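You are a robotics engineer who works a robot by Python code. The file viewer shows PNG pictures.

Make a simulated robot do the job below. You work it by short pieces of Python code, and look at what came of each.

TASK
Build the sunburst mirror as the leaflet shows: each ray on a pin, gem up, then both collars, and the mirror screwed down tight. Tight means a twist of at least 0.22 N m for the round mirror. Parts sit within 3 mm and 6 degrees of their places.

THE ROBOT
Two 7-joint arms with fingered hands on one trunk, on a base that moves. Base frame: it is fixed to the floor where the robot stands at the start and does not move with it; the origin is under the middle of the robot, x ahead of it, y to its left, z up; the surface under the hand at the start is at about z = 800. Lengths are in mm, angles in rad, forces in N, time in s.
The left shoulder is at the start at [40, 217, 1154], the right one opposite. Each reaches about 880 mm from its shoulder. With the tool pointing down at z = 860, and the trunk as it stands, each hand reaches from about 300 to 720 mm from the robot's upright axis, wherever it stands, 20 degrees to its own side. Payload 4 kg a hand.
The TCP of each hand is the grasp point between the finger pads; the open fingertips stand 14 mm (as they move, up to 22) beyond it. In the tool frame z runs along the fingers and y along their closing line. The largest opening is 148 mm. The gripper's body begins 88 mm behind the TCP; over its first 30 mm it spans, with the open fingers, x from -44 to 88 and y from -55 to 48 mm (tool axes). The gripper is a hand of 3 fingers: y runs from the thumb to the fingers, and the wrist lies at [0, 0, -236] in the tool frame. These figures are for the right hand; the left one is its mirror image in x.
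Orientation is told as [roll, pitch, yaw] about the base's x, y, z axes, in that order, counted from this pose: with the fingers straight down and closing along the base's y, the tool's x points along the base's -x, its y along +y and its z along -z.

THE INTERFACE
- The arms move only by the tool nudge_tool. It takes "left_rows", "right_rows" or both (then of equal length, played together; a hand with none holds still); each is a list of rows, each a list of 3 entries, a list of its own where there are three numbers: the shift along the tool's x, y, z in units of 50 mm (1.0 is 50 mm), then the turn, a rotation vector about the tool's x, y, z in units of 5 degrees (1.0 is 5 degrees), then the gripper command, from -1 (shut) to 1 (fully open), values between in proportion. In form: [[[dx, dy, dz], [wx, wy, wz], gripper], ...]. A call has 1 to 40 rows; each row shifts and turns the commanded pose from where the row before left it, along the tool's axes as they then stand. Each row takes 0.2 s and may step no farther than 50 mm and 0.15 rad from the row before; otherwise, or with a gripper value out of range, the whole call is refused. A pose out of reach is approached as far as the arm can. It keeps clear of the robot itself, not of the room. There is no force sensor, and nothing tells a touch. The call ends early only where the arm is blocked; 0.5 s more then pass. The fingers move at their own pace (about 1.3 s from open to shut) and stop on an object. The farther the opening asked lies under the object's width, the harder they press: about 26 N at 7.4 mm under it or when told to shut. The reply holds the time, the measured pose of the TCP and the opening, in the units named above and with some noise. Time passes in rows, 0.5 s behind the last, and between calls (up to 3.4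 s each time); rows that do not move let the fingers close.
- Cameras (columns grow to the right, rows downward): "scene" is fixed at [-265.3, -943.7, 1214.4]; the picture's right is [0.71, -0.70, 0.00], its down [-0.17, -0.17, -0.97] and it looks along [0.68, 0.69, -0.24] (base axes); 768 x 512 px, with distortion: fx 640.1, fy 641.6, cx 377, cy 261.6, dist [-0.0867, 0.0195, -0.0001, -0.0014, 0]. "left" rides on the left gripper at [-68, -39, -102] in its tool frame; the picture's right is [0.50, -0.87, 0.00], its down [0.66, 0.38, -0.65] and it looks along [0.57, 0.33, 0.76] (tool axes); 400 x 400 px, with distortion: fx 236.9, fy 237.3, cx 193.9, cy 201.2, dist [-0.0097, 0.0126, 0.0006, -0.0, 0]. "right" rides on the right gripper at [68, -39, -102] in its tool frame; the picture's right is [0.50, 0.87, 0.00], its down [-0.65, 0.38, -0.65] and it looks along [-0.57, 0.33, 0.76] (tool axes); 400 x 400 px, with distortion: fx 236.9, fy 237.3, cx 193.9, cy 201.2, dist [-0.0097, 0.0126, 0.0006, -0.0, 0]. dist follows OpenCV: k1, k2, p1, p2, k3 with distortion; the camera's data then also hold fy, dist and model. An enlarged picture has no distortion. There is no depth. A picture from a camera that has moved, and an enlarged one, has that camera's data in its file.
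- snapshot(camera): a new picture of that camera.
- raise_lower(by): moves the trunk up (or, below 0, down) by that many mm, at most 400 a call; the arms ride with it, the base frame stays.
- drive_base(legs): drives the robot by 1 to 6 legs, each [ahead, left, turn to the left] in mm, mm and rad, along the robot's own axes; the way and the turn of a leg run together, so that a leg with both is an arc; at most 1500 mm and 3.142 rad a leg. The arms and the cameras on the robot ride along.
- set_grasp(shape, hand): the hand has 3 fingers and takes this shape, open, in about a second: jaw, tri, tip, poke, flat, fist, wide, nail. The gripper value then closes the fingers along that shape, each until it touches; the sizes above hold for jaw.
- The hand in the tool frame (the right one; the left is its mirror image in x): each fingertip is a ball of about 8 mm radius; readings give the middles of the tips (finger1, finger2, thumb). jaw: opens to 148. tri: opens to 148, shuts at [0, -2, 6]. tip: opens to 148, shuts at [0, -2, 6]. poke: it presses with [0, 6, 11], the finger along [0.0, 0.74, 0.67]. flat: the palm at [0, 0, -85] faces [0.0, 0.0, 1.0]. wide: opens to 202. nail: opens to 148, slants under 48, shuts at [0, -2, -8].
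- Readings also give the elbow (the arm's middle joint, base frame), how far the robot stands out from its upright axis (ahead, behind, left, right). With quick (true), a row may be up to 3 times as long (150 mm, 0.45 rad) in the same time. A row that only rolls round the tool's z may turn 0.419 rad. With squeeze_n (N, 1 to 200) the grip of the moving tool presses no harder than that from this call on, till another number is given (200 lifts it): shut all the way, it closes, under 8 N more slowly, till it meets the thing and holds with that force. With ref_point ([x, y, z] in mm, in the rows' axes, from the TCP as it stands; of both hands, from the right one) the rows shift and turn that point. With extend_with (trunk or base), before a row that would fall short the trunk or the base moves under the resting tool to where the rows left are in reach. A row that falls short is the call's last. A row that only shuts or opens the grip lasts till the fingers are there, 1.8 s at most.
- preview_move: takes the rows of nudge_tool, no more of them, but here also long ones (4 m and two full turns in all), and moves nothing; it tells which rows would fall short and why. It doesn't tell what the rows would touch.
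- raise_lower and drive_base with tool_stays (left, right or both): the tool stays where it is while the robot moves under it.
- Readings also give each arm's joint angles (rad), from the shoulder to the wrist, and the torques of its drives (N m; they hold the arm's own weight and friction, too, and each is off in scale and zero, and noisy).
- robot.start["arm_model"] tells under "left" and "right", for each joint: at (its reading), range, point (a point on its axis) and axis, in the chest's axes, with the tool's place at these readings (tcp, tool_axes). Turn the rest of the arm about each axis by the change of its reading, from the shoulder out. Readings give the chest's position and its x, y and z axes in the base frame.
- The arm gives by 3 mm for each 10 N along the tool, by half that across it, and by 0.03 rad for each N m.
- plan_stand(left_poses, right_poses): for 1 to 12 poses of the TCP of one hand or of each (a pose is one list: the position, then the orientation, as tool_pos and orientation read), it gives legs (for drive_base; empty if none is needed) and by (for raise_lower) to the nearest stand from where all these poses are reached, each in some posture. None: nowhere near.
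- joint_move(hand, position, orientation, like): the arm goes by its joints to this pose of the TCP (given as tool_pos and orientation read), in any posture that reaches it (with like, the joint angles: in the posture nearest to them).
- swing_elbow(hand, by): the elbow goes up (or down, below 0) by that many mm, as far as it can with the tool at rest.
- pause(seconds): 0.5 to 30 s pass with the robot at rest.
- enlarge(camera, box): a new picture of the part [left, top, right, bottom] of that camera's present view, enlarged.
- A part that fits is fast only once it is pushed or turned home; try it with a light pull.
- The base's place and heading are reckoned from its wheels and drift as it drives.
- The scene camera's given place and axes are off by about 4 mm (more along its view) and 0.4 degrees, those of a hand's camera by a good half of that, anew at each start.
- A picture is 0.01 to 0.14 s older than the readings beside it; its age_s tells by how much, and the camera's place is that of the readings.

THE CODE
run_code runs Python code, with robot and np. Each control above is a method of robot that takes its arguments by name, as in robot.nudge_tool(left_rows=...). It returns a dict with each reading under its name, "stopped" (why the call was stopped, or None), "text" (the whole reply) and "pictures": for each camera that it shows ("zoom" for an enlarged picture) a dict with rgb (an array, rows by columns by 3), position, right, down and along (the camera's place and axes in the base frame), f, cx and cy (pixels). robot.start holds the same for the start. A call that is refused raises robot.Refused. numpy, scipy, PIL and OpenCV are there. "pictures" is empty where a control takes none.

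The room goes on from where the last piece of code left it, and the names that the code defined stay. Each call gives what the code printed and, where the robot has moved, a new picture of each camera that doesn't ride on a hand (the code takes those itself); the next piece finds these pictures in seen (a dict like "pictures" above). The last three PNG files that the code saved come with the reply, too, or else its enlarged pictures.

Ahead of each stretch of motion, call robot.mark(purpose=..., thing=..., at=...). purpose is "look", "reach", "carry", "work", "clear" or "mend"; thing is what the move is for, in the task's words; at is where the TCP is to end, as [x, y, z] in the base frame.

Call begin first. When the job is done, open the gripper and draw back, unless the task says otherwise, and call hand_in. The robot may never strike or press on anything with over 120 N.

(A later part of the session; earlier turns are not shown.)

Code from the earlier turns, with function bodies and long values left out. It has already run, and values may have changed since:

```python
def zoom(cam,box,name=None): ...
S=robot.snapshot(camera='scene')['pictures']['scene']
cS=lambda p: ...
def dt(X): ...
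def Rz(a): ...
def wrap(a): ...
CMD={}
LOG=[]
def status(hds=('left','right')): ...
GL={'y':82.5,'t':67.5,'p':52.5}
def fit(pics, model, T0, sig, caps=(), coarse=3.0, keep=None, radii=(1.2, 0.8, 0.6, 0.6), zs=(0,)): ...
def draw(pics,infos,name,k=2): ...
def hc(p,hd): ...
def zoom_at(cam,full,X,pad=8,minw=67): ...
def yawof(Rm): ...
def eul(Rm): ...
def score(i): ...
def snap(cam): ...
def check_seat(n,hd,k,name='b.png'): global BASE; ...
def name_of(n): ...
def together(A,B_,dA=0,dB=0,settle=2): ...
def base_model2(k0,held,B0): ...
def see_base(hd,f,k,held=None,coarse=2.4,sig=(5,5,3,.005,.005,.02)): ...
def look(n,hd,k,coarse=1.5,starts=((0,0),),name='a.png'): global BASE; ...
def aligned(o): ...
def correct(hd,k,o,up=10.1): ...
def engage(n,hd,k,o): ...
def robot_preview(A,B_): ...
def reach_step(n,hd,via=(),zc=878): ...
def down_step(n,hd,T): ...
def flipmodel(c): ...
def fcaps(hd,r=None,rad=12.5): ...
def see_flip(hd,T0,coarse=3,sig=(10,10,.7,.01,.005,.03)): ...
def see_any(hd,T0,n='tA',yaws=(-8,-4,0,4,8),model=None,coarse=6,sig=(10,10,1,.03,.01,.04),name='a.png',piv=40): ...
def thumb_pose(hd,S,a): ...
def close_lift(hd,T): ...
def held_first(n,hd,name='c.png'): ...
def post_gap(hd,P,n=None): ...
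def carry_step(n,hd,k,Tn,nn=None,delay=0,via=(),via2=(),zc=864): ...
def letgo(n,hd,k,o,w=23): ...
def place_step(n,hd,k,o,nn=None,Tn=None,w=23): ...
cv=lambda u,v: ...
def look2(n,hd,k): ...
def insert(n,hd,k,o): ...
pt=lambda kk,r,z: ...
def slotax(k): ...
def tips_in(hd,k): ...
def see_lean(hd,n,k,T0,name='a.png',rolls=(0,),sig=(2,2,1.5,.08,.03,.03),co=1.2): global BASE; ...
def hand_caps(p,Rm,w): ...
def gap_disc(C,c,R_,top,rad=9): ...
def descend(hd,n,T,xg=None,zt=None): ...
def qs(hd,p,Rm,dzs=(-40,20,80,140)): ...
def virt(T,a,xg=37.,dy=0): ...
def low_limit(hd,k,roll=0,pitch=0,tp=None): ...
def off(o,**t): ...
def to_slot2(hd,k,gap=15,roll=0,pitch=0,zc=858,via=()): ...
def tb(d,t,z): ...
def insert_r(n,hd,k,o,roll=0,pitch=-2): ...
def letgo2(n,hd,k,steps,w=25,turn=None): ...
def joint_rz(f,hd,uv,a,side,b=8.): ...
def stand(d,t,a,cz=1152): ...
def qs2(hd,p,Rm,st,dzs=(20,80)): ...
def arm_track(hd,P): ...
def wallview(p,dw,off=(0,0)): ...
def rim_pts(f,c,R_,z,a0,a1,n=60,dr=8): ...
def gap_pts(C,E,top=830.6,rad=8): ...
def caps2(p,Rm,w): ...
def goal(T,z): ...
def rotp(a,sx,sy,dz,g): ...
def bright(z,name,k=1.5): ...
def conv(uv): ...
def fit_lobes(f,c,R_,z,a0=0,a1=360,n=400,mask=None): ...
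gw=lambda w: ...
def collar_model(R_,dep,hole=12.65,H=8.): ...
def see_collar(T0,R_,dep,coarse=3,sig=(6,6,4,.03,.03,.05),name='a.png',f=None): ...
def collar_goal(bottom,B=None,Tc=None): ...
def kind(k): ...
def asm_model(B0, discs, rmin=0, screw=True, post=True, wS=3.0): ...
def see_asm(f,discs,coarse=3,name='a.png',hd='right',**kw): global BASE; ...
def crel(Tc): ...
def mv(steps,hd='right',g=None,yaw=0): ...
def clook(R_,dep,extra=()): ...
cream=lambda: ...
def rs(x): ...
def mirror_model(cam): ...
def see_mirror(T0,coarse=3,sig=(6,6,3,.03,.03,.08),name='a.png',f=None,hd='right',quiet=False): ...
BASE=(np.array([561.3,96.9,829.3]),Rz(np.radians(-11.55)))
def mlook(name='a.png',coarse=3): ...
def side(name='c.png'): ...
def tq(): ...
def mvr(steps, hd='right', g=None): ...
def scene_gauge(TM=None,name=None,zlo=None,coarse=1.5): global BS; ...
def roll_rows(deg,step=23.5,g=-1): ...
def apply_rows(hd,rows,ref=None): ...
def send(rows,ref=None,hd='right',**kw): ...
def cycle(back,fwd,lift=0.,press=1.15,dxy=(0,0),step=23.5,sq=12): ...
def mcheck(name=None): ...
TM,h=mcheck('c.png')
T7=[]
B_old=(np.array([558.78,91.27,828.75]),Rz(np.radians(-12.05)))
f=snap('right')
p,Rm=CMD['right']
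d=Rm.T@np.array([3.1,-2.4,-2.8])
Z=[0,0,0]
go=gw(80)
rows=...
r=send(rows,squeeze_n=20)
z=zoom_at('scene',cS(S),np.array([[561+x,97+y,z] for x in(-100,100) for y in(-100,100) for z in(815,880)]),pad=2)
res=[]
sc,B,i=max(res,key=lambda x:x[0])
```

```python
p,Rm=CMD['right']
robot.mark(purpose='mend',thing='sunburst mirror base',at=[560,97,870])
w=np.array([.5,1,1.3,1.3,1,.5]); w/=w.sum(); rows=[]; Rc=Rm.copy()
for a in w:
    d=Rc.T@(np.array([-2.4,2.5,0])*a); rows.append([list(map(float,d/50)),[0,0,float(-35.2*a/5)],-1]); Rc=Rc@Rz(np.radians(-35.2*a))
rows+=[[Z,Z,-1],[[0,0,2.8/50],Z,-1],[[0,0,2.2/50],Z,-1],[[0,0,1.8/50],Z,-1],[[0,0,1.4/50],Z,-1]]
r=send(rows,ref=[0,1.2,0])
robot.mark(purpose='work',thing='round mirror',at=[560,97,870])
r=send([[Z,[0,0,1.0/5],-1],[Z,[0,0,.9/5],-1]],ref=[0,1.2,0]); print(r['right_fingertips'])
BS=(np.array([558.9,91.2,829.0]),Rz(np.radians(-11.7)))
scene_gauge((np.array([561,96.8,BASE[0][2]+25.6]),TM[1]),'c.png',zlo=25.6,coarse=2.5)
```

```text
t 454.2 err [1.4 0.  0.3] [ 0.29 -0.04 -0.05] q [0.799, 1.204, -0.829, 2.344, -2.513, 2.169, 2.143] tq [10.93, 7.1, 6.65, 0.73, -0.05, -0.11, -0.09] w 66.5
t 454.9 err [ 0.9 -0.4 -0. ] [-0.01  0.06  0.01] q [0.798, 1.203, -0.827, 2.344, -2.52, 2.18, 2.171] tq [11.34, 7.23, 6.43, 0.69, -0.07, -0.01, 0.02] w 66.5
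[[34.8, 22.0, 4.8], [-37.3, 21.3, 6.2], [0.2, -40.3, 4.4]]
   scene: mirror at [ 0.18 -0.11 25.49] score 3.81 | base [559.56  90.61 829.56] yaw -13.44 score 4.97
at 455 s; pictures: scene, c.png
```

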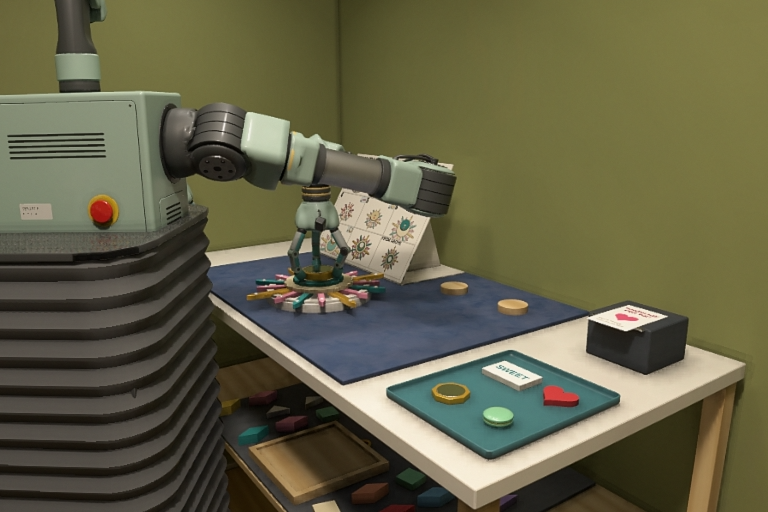

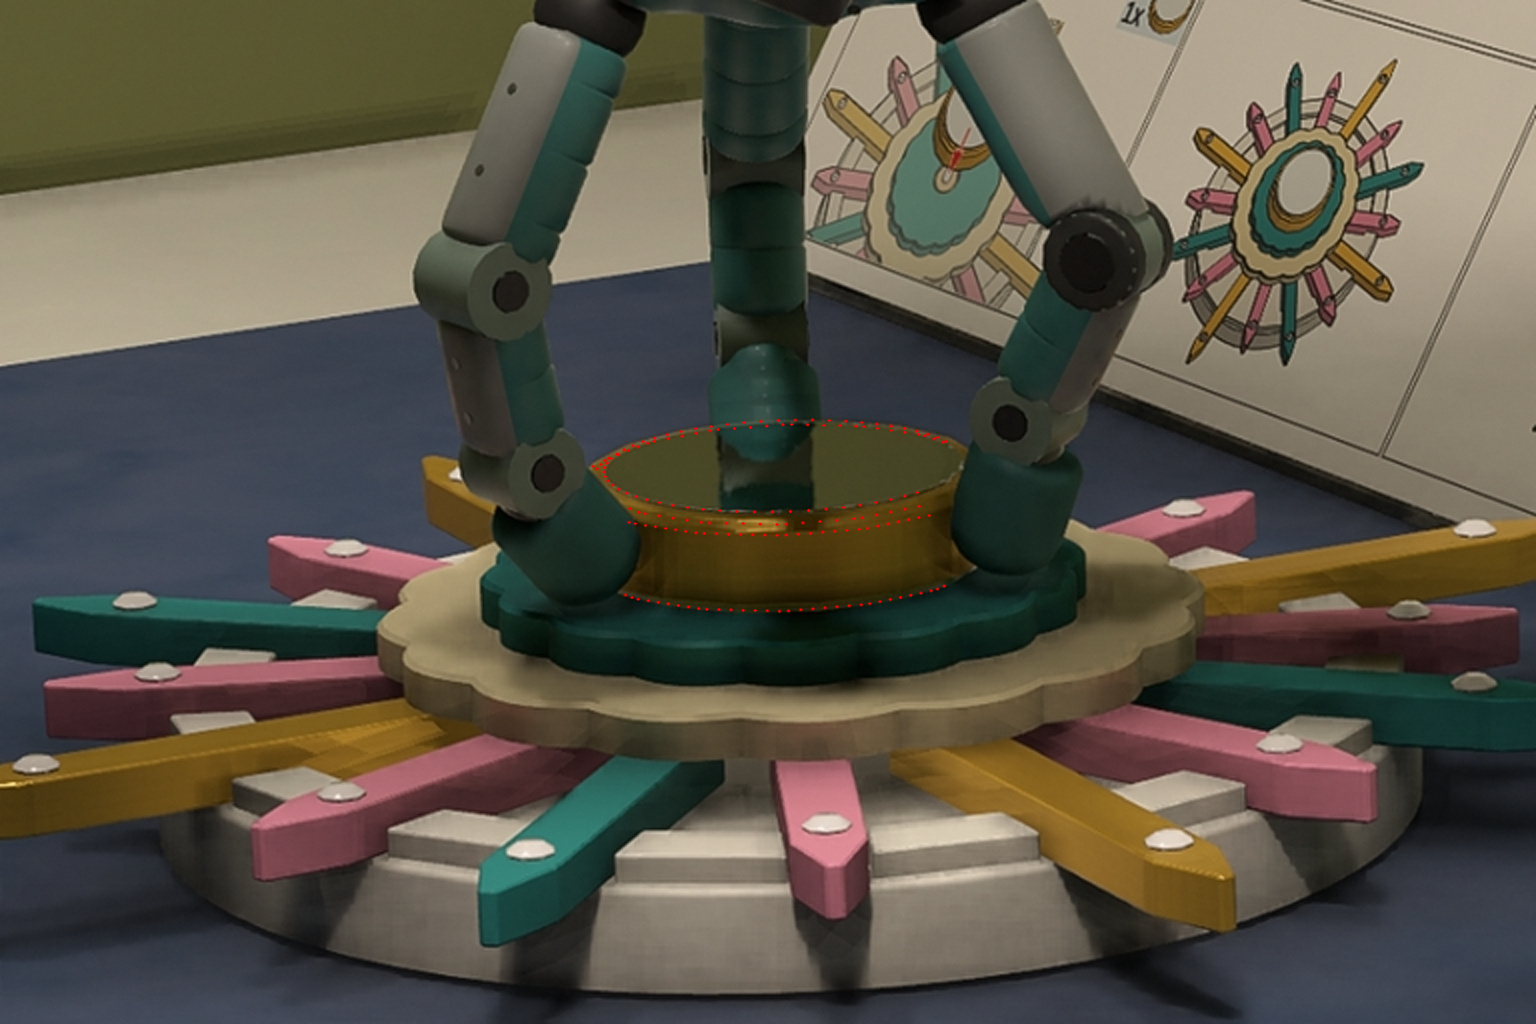

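```python
robot.mark(purpose='work',thing='round mirror',at=[560,97,868])
r=send([[[0,0,1.6/50],Z,-1],[[0,0,1.3/50],Z,-1],[Z,Z,-1],[Z,[0,0,1.0/5],-1],[Z,[0,0,1.0/5],-1]],ref=[0,1.2,0]); print(r['right_fingertips'])
scene_gauge((np.array([561,96.8,BASE[0][2]+25.6]),TM[1]),'c.png',zlo=25.6,coarse=1.5)
```

```text
t 456.2 err [ 1.6 -0.1  2.4] [ 0.11 -0.07  0.52] q [0.792, 1.199, -0.822, 2.344, -2.525, 2.18, 2.194] tq [8.81, 4.9, 5.26, 0.53, 0.27, -0.16, 0.24] w 66.8
[[36.0, 20.3, 5.5], [-37.3, 21.3, 6.2], [0.2, -40.3, 4.4]]
   scene: mirror at [ 0.17 -0.1  25.44] score 3.77 | base [560.11  91.24 829.33] yaw -13.74 score 5.01
at 456 s; pictures: scene, c.png
```

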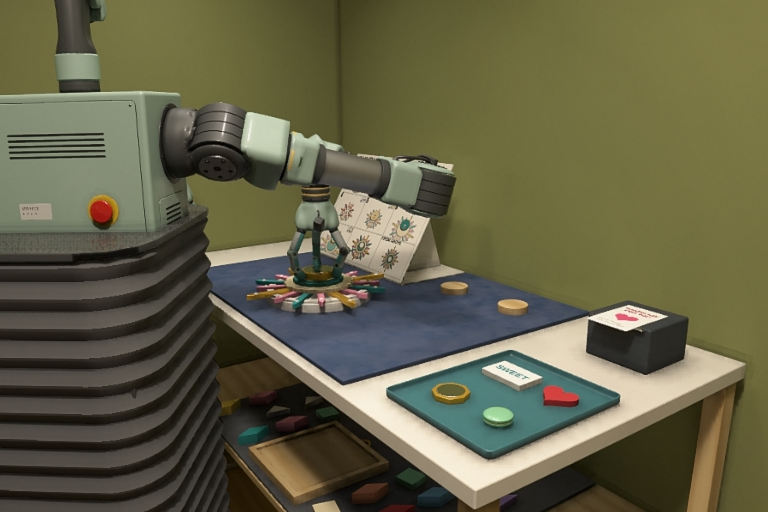

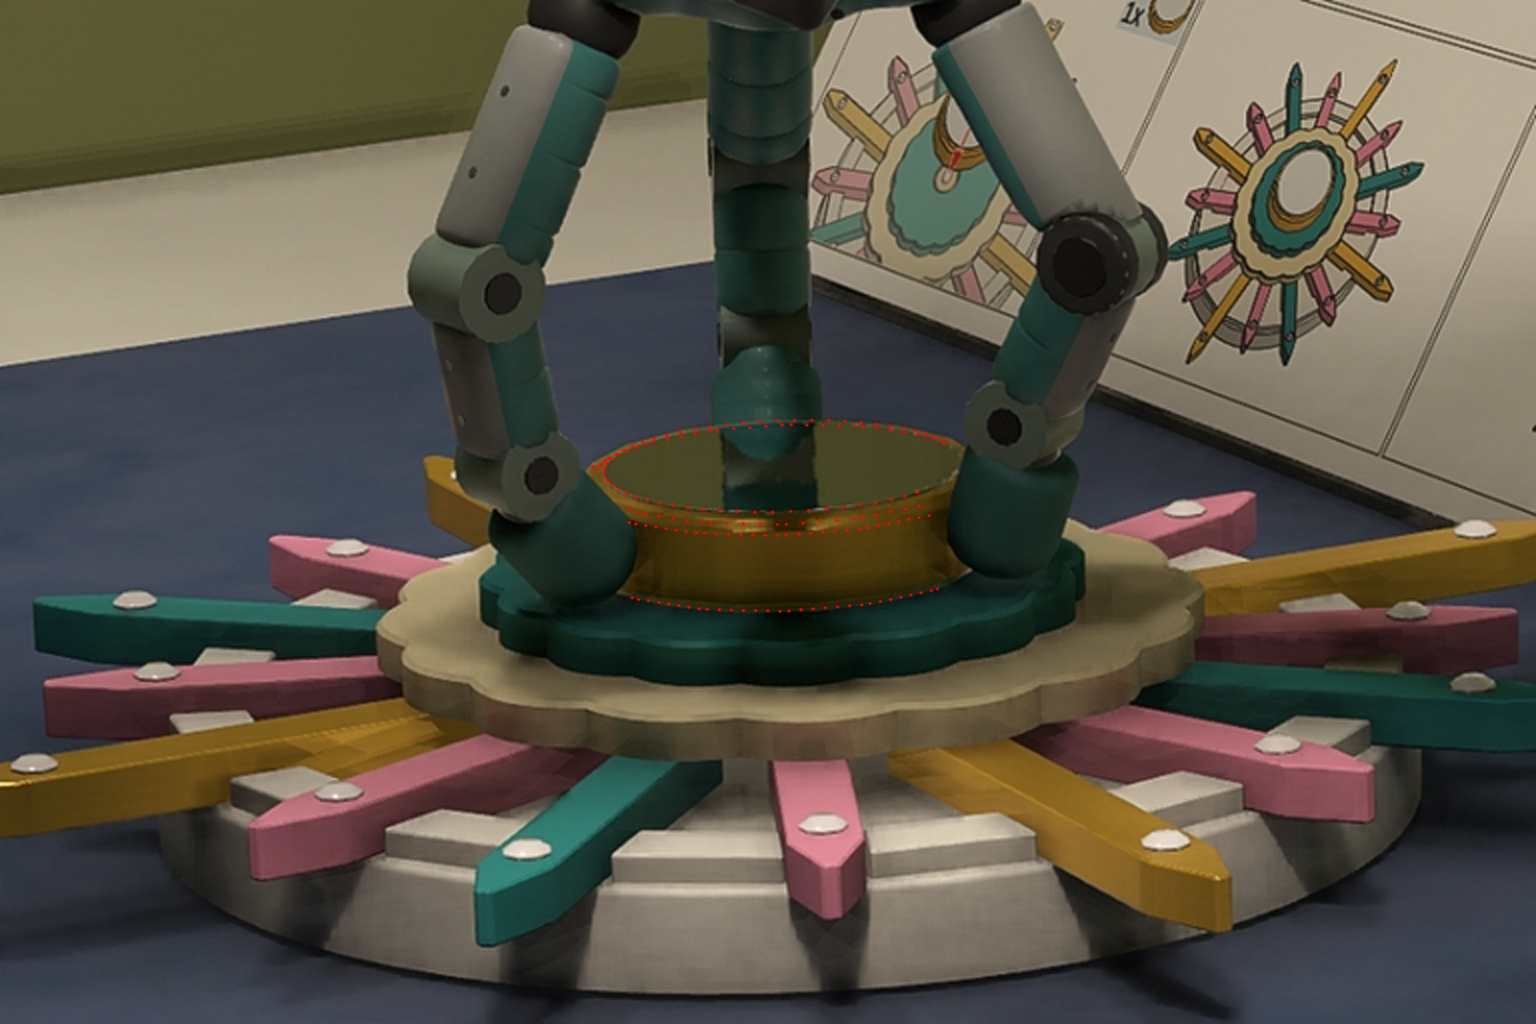

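```python
p,Rm=CMD['right']
dxy=np.array([85,-50,0.]); print('way',Rm@dxy, 'end',dt(p+Rm@dxy+[0,0,130]))
g1=gw(92); g2=gw(120)
rows=[[[0,0,-1.6/50],[0,0,-.8/5],gw(70)],[Z,Z,g1],[[0,0,-8/50],Z,g1],[[0,0,-20/50],Z,g1]]
for a,dz in ((.08,28),(.2,28),(.28,22),(.26,14),(.13,6),(.05,2)):
    rows.append([[float(dxy[0]*a/50),float(dxy[1]*a/50),-dz/50],Z,g2])
print(robot.preview_move(right_rows=rows)['text'])
```

```text
way [-58.12 -79.67   0.09] end [489. 113. 997.]
right hand would fall short: row 8, 9 (row 8: joint 4 at its end (1 is at the shoulder); short by 18.0 mm and 0.0 rad; the last pose is in reach with the trunk moved by -50.0 mm; with extend_with the robot looks for a place from which the rows are in reach)
right fingertips at the last pose, as now bent (base frame): [[463.0, 20.0, 992.0], [528.0, 52.0, 991.0], [520.0, -20.0, 992.0]]
at 456 s; pictures: scene
```

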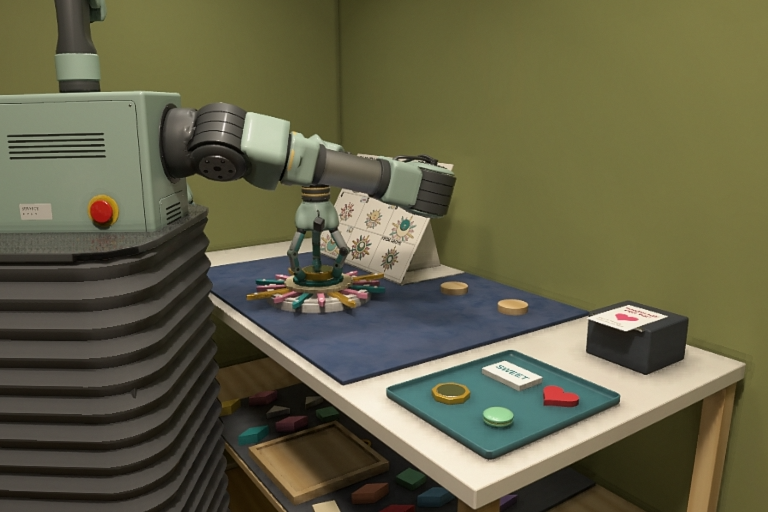

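```python
def retreat(dxy):
    rows=[[[0,0,-1.6/50],[0,0,-.8/5],gw(70)],[Z,Z,g1],[[0,0,-8/50],Z,g1],[[0,0,-20/50],Z,g1]]
    for a,dz in ((.08,28),(.2,28),(.28,22),(.26,14),(.13,6),(.05,2)):
        rows.append([[float(dxy[0]*a/50),float(dxy[1]*a/50),-dz/50],Z,g2])
    return rows
ok=None
for d_ in ((55,-32),(35,-20),(15,-10),(0,0)):
    t_=robot.preview_move(right_rows=retreat(d_))['text']; print(d_,t_.splitlines()[0])
    if 'short' not in t_.splitlines()[0] or 'no row' in t_.splitlines()[0].lower(): ok=d_; break
if ok is not None:
    e=p+Rm@np.array([ok[0],ok[1],-129.6])
    robot.mark(purpose='clear',thing='round mirror',at=[float(v) for v in e.round()])
    r=send(retreat(ok))
    f=snap('right'); bright(f,'b.png',2)
    z=zoom_at('scene',cS(S),np.array([[561+x,97+y,z] for x in(-120,120) for y in(-120,120) for z in(815,880)]),pad=2); bright(z,'c.png',2)
```

```text
(55, -32) every row is in reach
t 459.4 err [ 1.8 -0.4  1.4] [ 0.11 -0.07 -0.28] q [1.1, 1.34, -0.654, 2.506, -2.231, 2.48, 2.136] tq [7.5, 4.56, 3.85, -2.03, 0.12, 0.04, -0.08] w 116.7
at 459 s; pictures: scene, b.png, c.png
```

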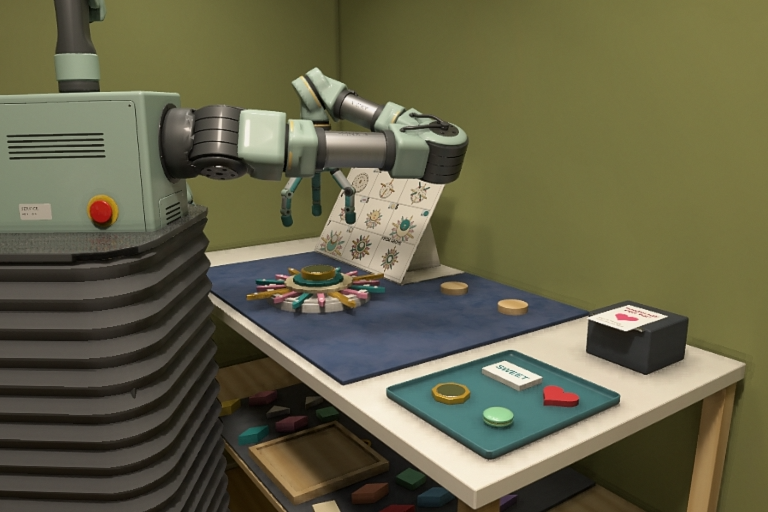

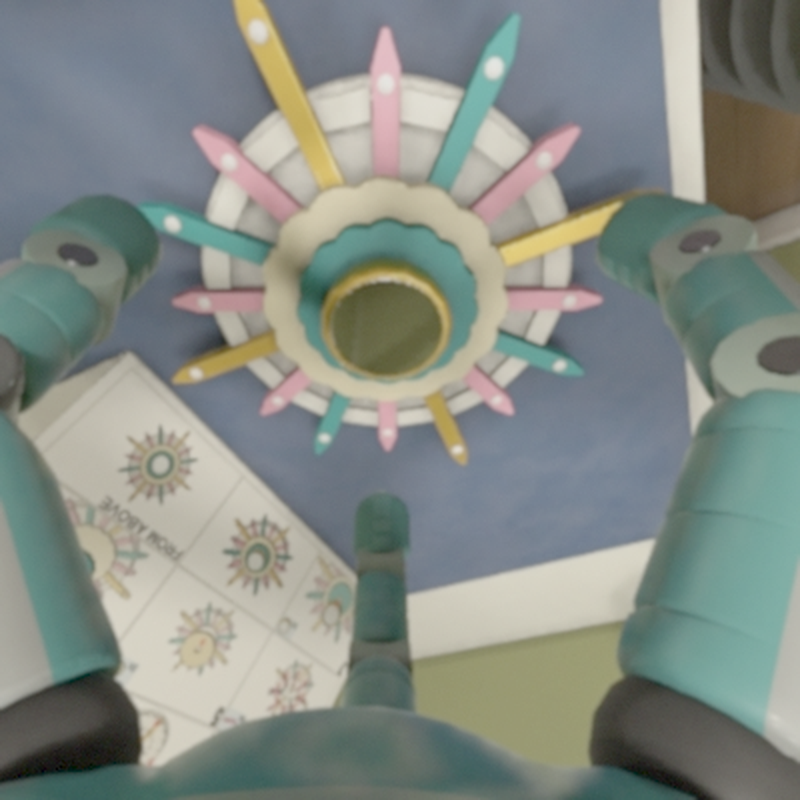

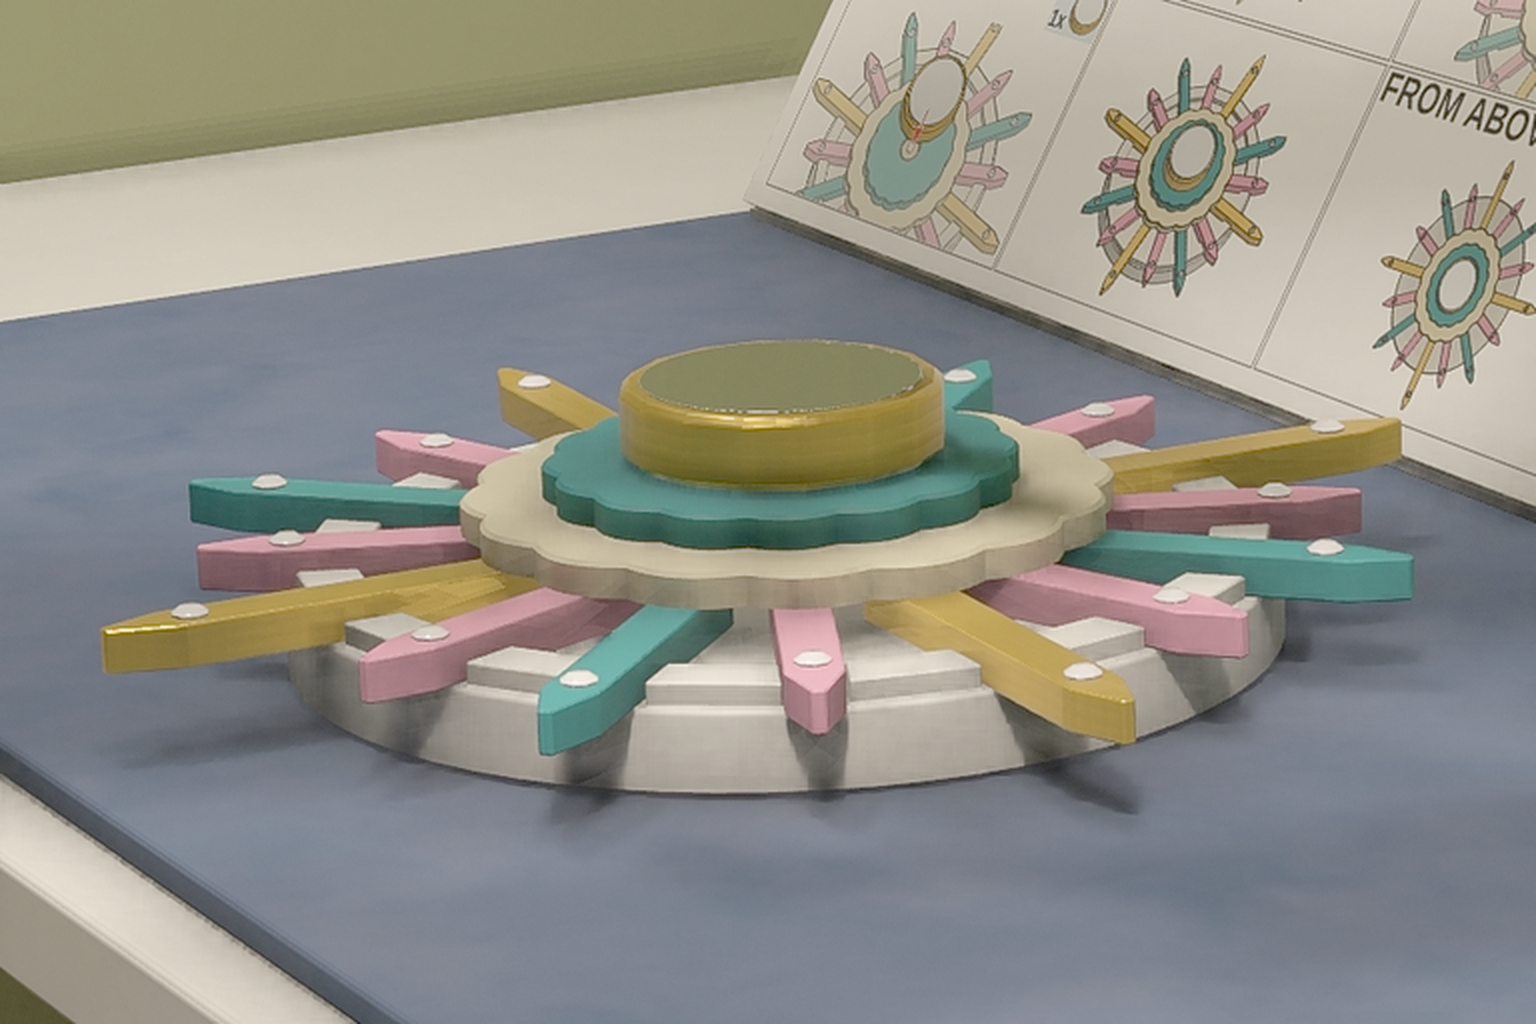

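```python
import cv2
from PIL import Image
f=snap('right')
B0=(np.array([561.6,96.3,829.3]),Rz(np.radians(-13.4)))
discs=[(B0[0]+[0,0,41],38,0,15),(B0[0]+[0,0,25],54,0,8),(B0[0]+[0,0,17],74,0,8)]
pics=[hc(zoom('right',b),'right') for b in((60,0,210,150),(190,0,340,150),(60,100,210,250),(190,100,340,250))]
B,i=fit(pics,asm_model(B0,discs,screw=False,post=False),B0,(5,5,3,.01,.01,.03),coarse=4,caps=fcaps('right'),zs=(-3,0,3),radii=(1.5,1,.8,.6))
print('base',B[0].round(2),eul(B[1]),'n',i['n'],'mad %.2f score %.2f'%(i['mad'],score(i))); BASE=B
big=hc(zoom('right',(70,0,320,250)),'right'); draw([big],[i],'a.png',3)
for nm,R_,dep,zt in(('cream',74.03,3.68,16.9),('teal',54.02,2.68,24.9)):
    T0=(B[0]+B[1]@[0,0,zt],B[1]); pc=[zoom_at('right',f,np.array([[R_*np.cos(a),R_*np.sin(a),0] for a in np.linspace(0,6.28,16)])@T0[1].T+T0[0],pad=4)]
    T,ii=fit(pc,collar_model(R_,dep),T0,(2,2,.5,.004,.004,.08),coarse=1.5,caps=fcaps('right'),radii=(1.5,1,.7,.5),zs=(0,))
    print(nm,(B[1].T@(T[0]-B[0])).round(2),'yaw vs rays %.1f'%np.degrees(wrap(16*(yawof(T[1])-yawof(B[1])))/16),'score %.2f'%score(ii))
a0=robot.start['pictures']['scene']['rgb']; a1=robot.snapshot(camera='scene')['pictures']['scene']['rgb']
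Image.fromarray(np.vstack([a0,a1]).astype(np.uint8)).save('b.png')
status()
```

```text
base [563.68  98.08 830.32] [-13.23   0.01  -0.2 ] n 1181 mad 0.21 score 4.51
cream [ 1.3   0.76 15.53] yaw vs rays 0.6 score 3.11
teal [-0.56  0.27 23.13] yaw vs rays -0.2 score 4.26
left pos [446.2 506.9 895.3] ori [   0.06    0.17 -157.51] w 33.1 q [ 1.42  0.26 -1.4   1.44 -2.43  2.06  1.64] elb [  56.  601. 1107.]
    err [ 0.4  0.1 -0.4] [0. 0. 0.] tips [[-22.1, 13.2, -8.2], [22.2, 13.1, -8.0], [-0.1, -25.0, -8.4]]
right pos [525.19  43.91 999.21] ori [ 0.06 -0.06 23.95] w 116.7 q [ 1.1   1.34 -0.65  2.51 -2.23  2.48  2.14] elb [ 620.  -92. 1132.]
    err [ 2.19 -1.65  2.42] [ 0.21 -0.18 -0.22] tips [[58.9, 33.4, 5.6], [-58.9, 33.9, 6.6], [0.1, -68.1, 5.8]]
t 459.4 base [88.3, 94.1, 0.783] chest [93.3, 97.0, 1155.8]
at 459 s; pictures: a.png, b.png
```

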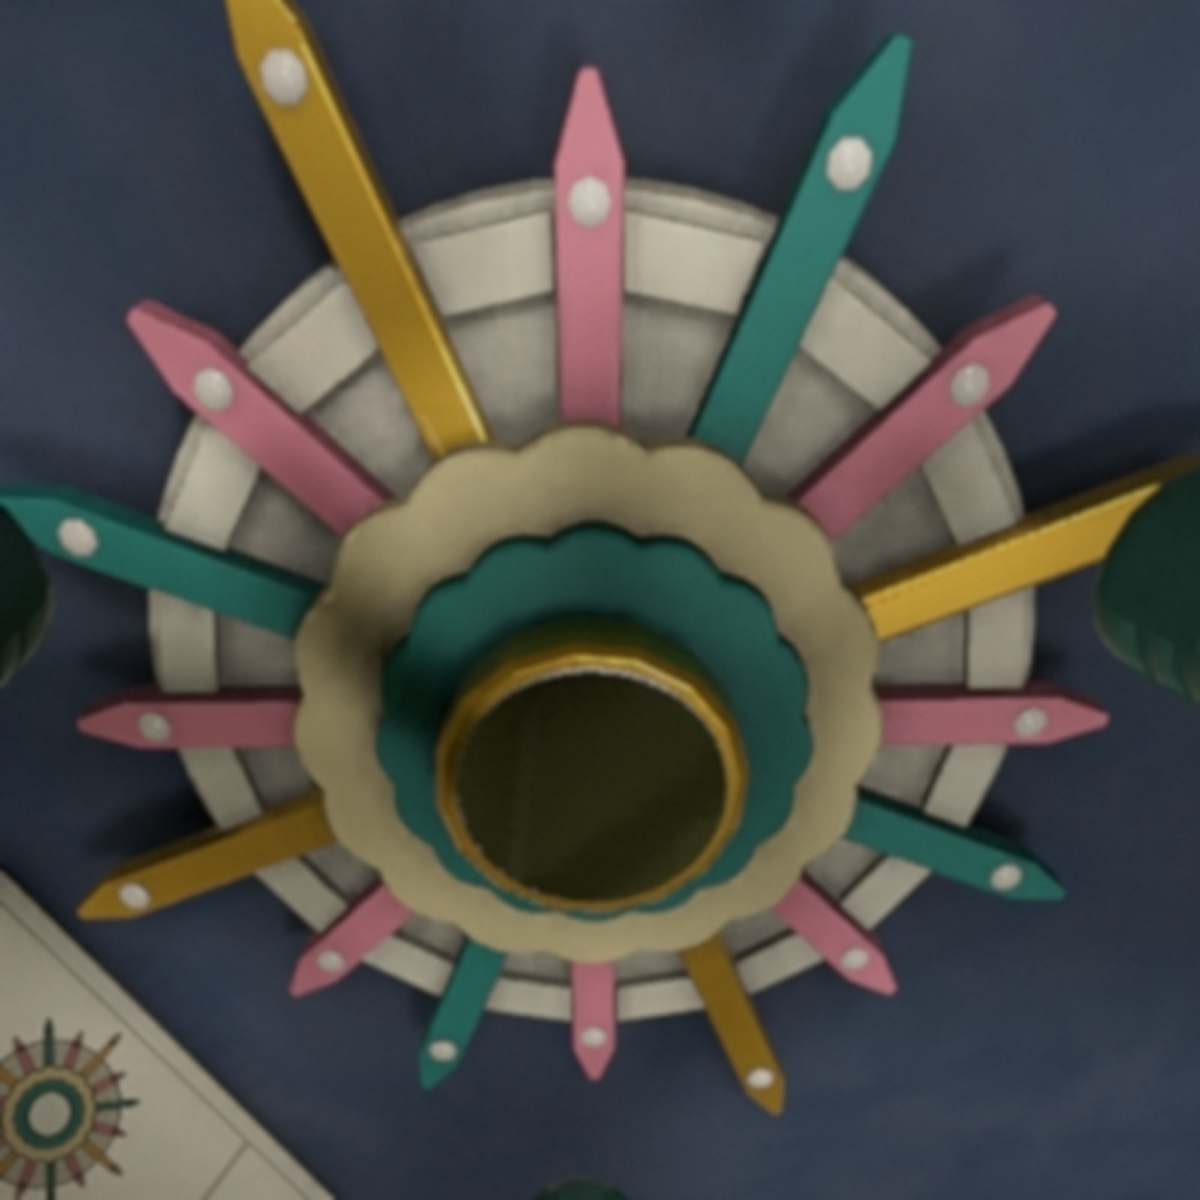

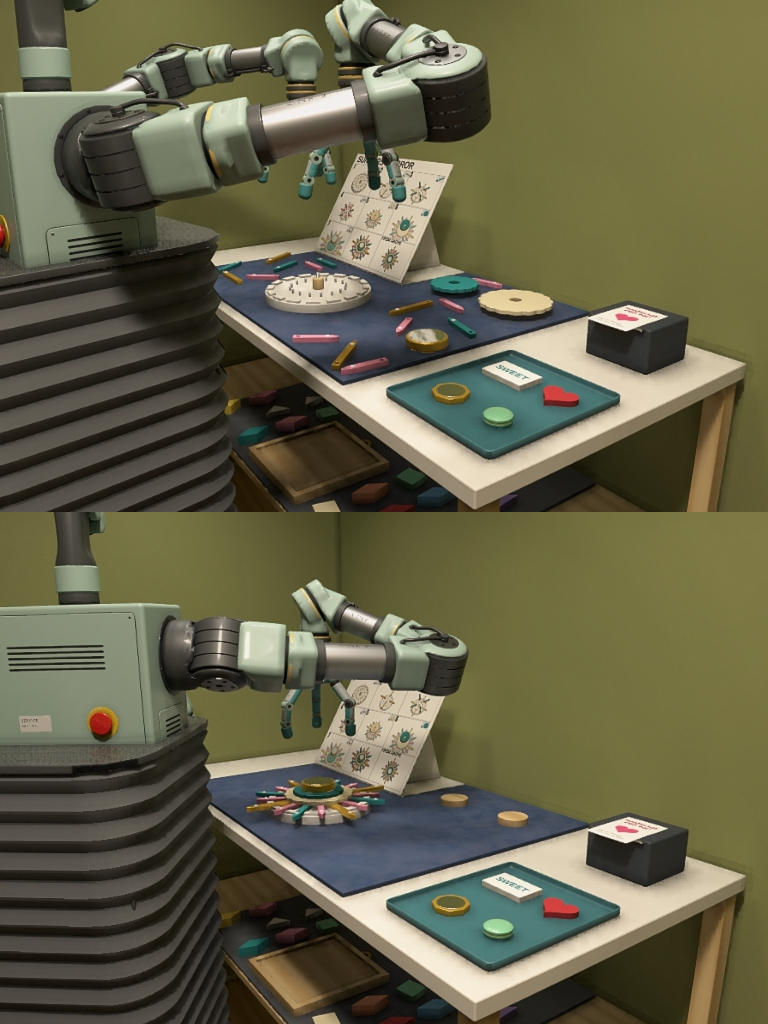

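Request:
hand_in()

```text
Handed in.
```

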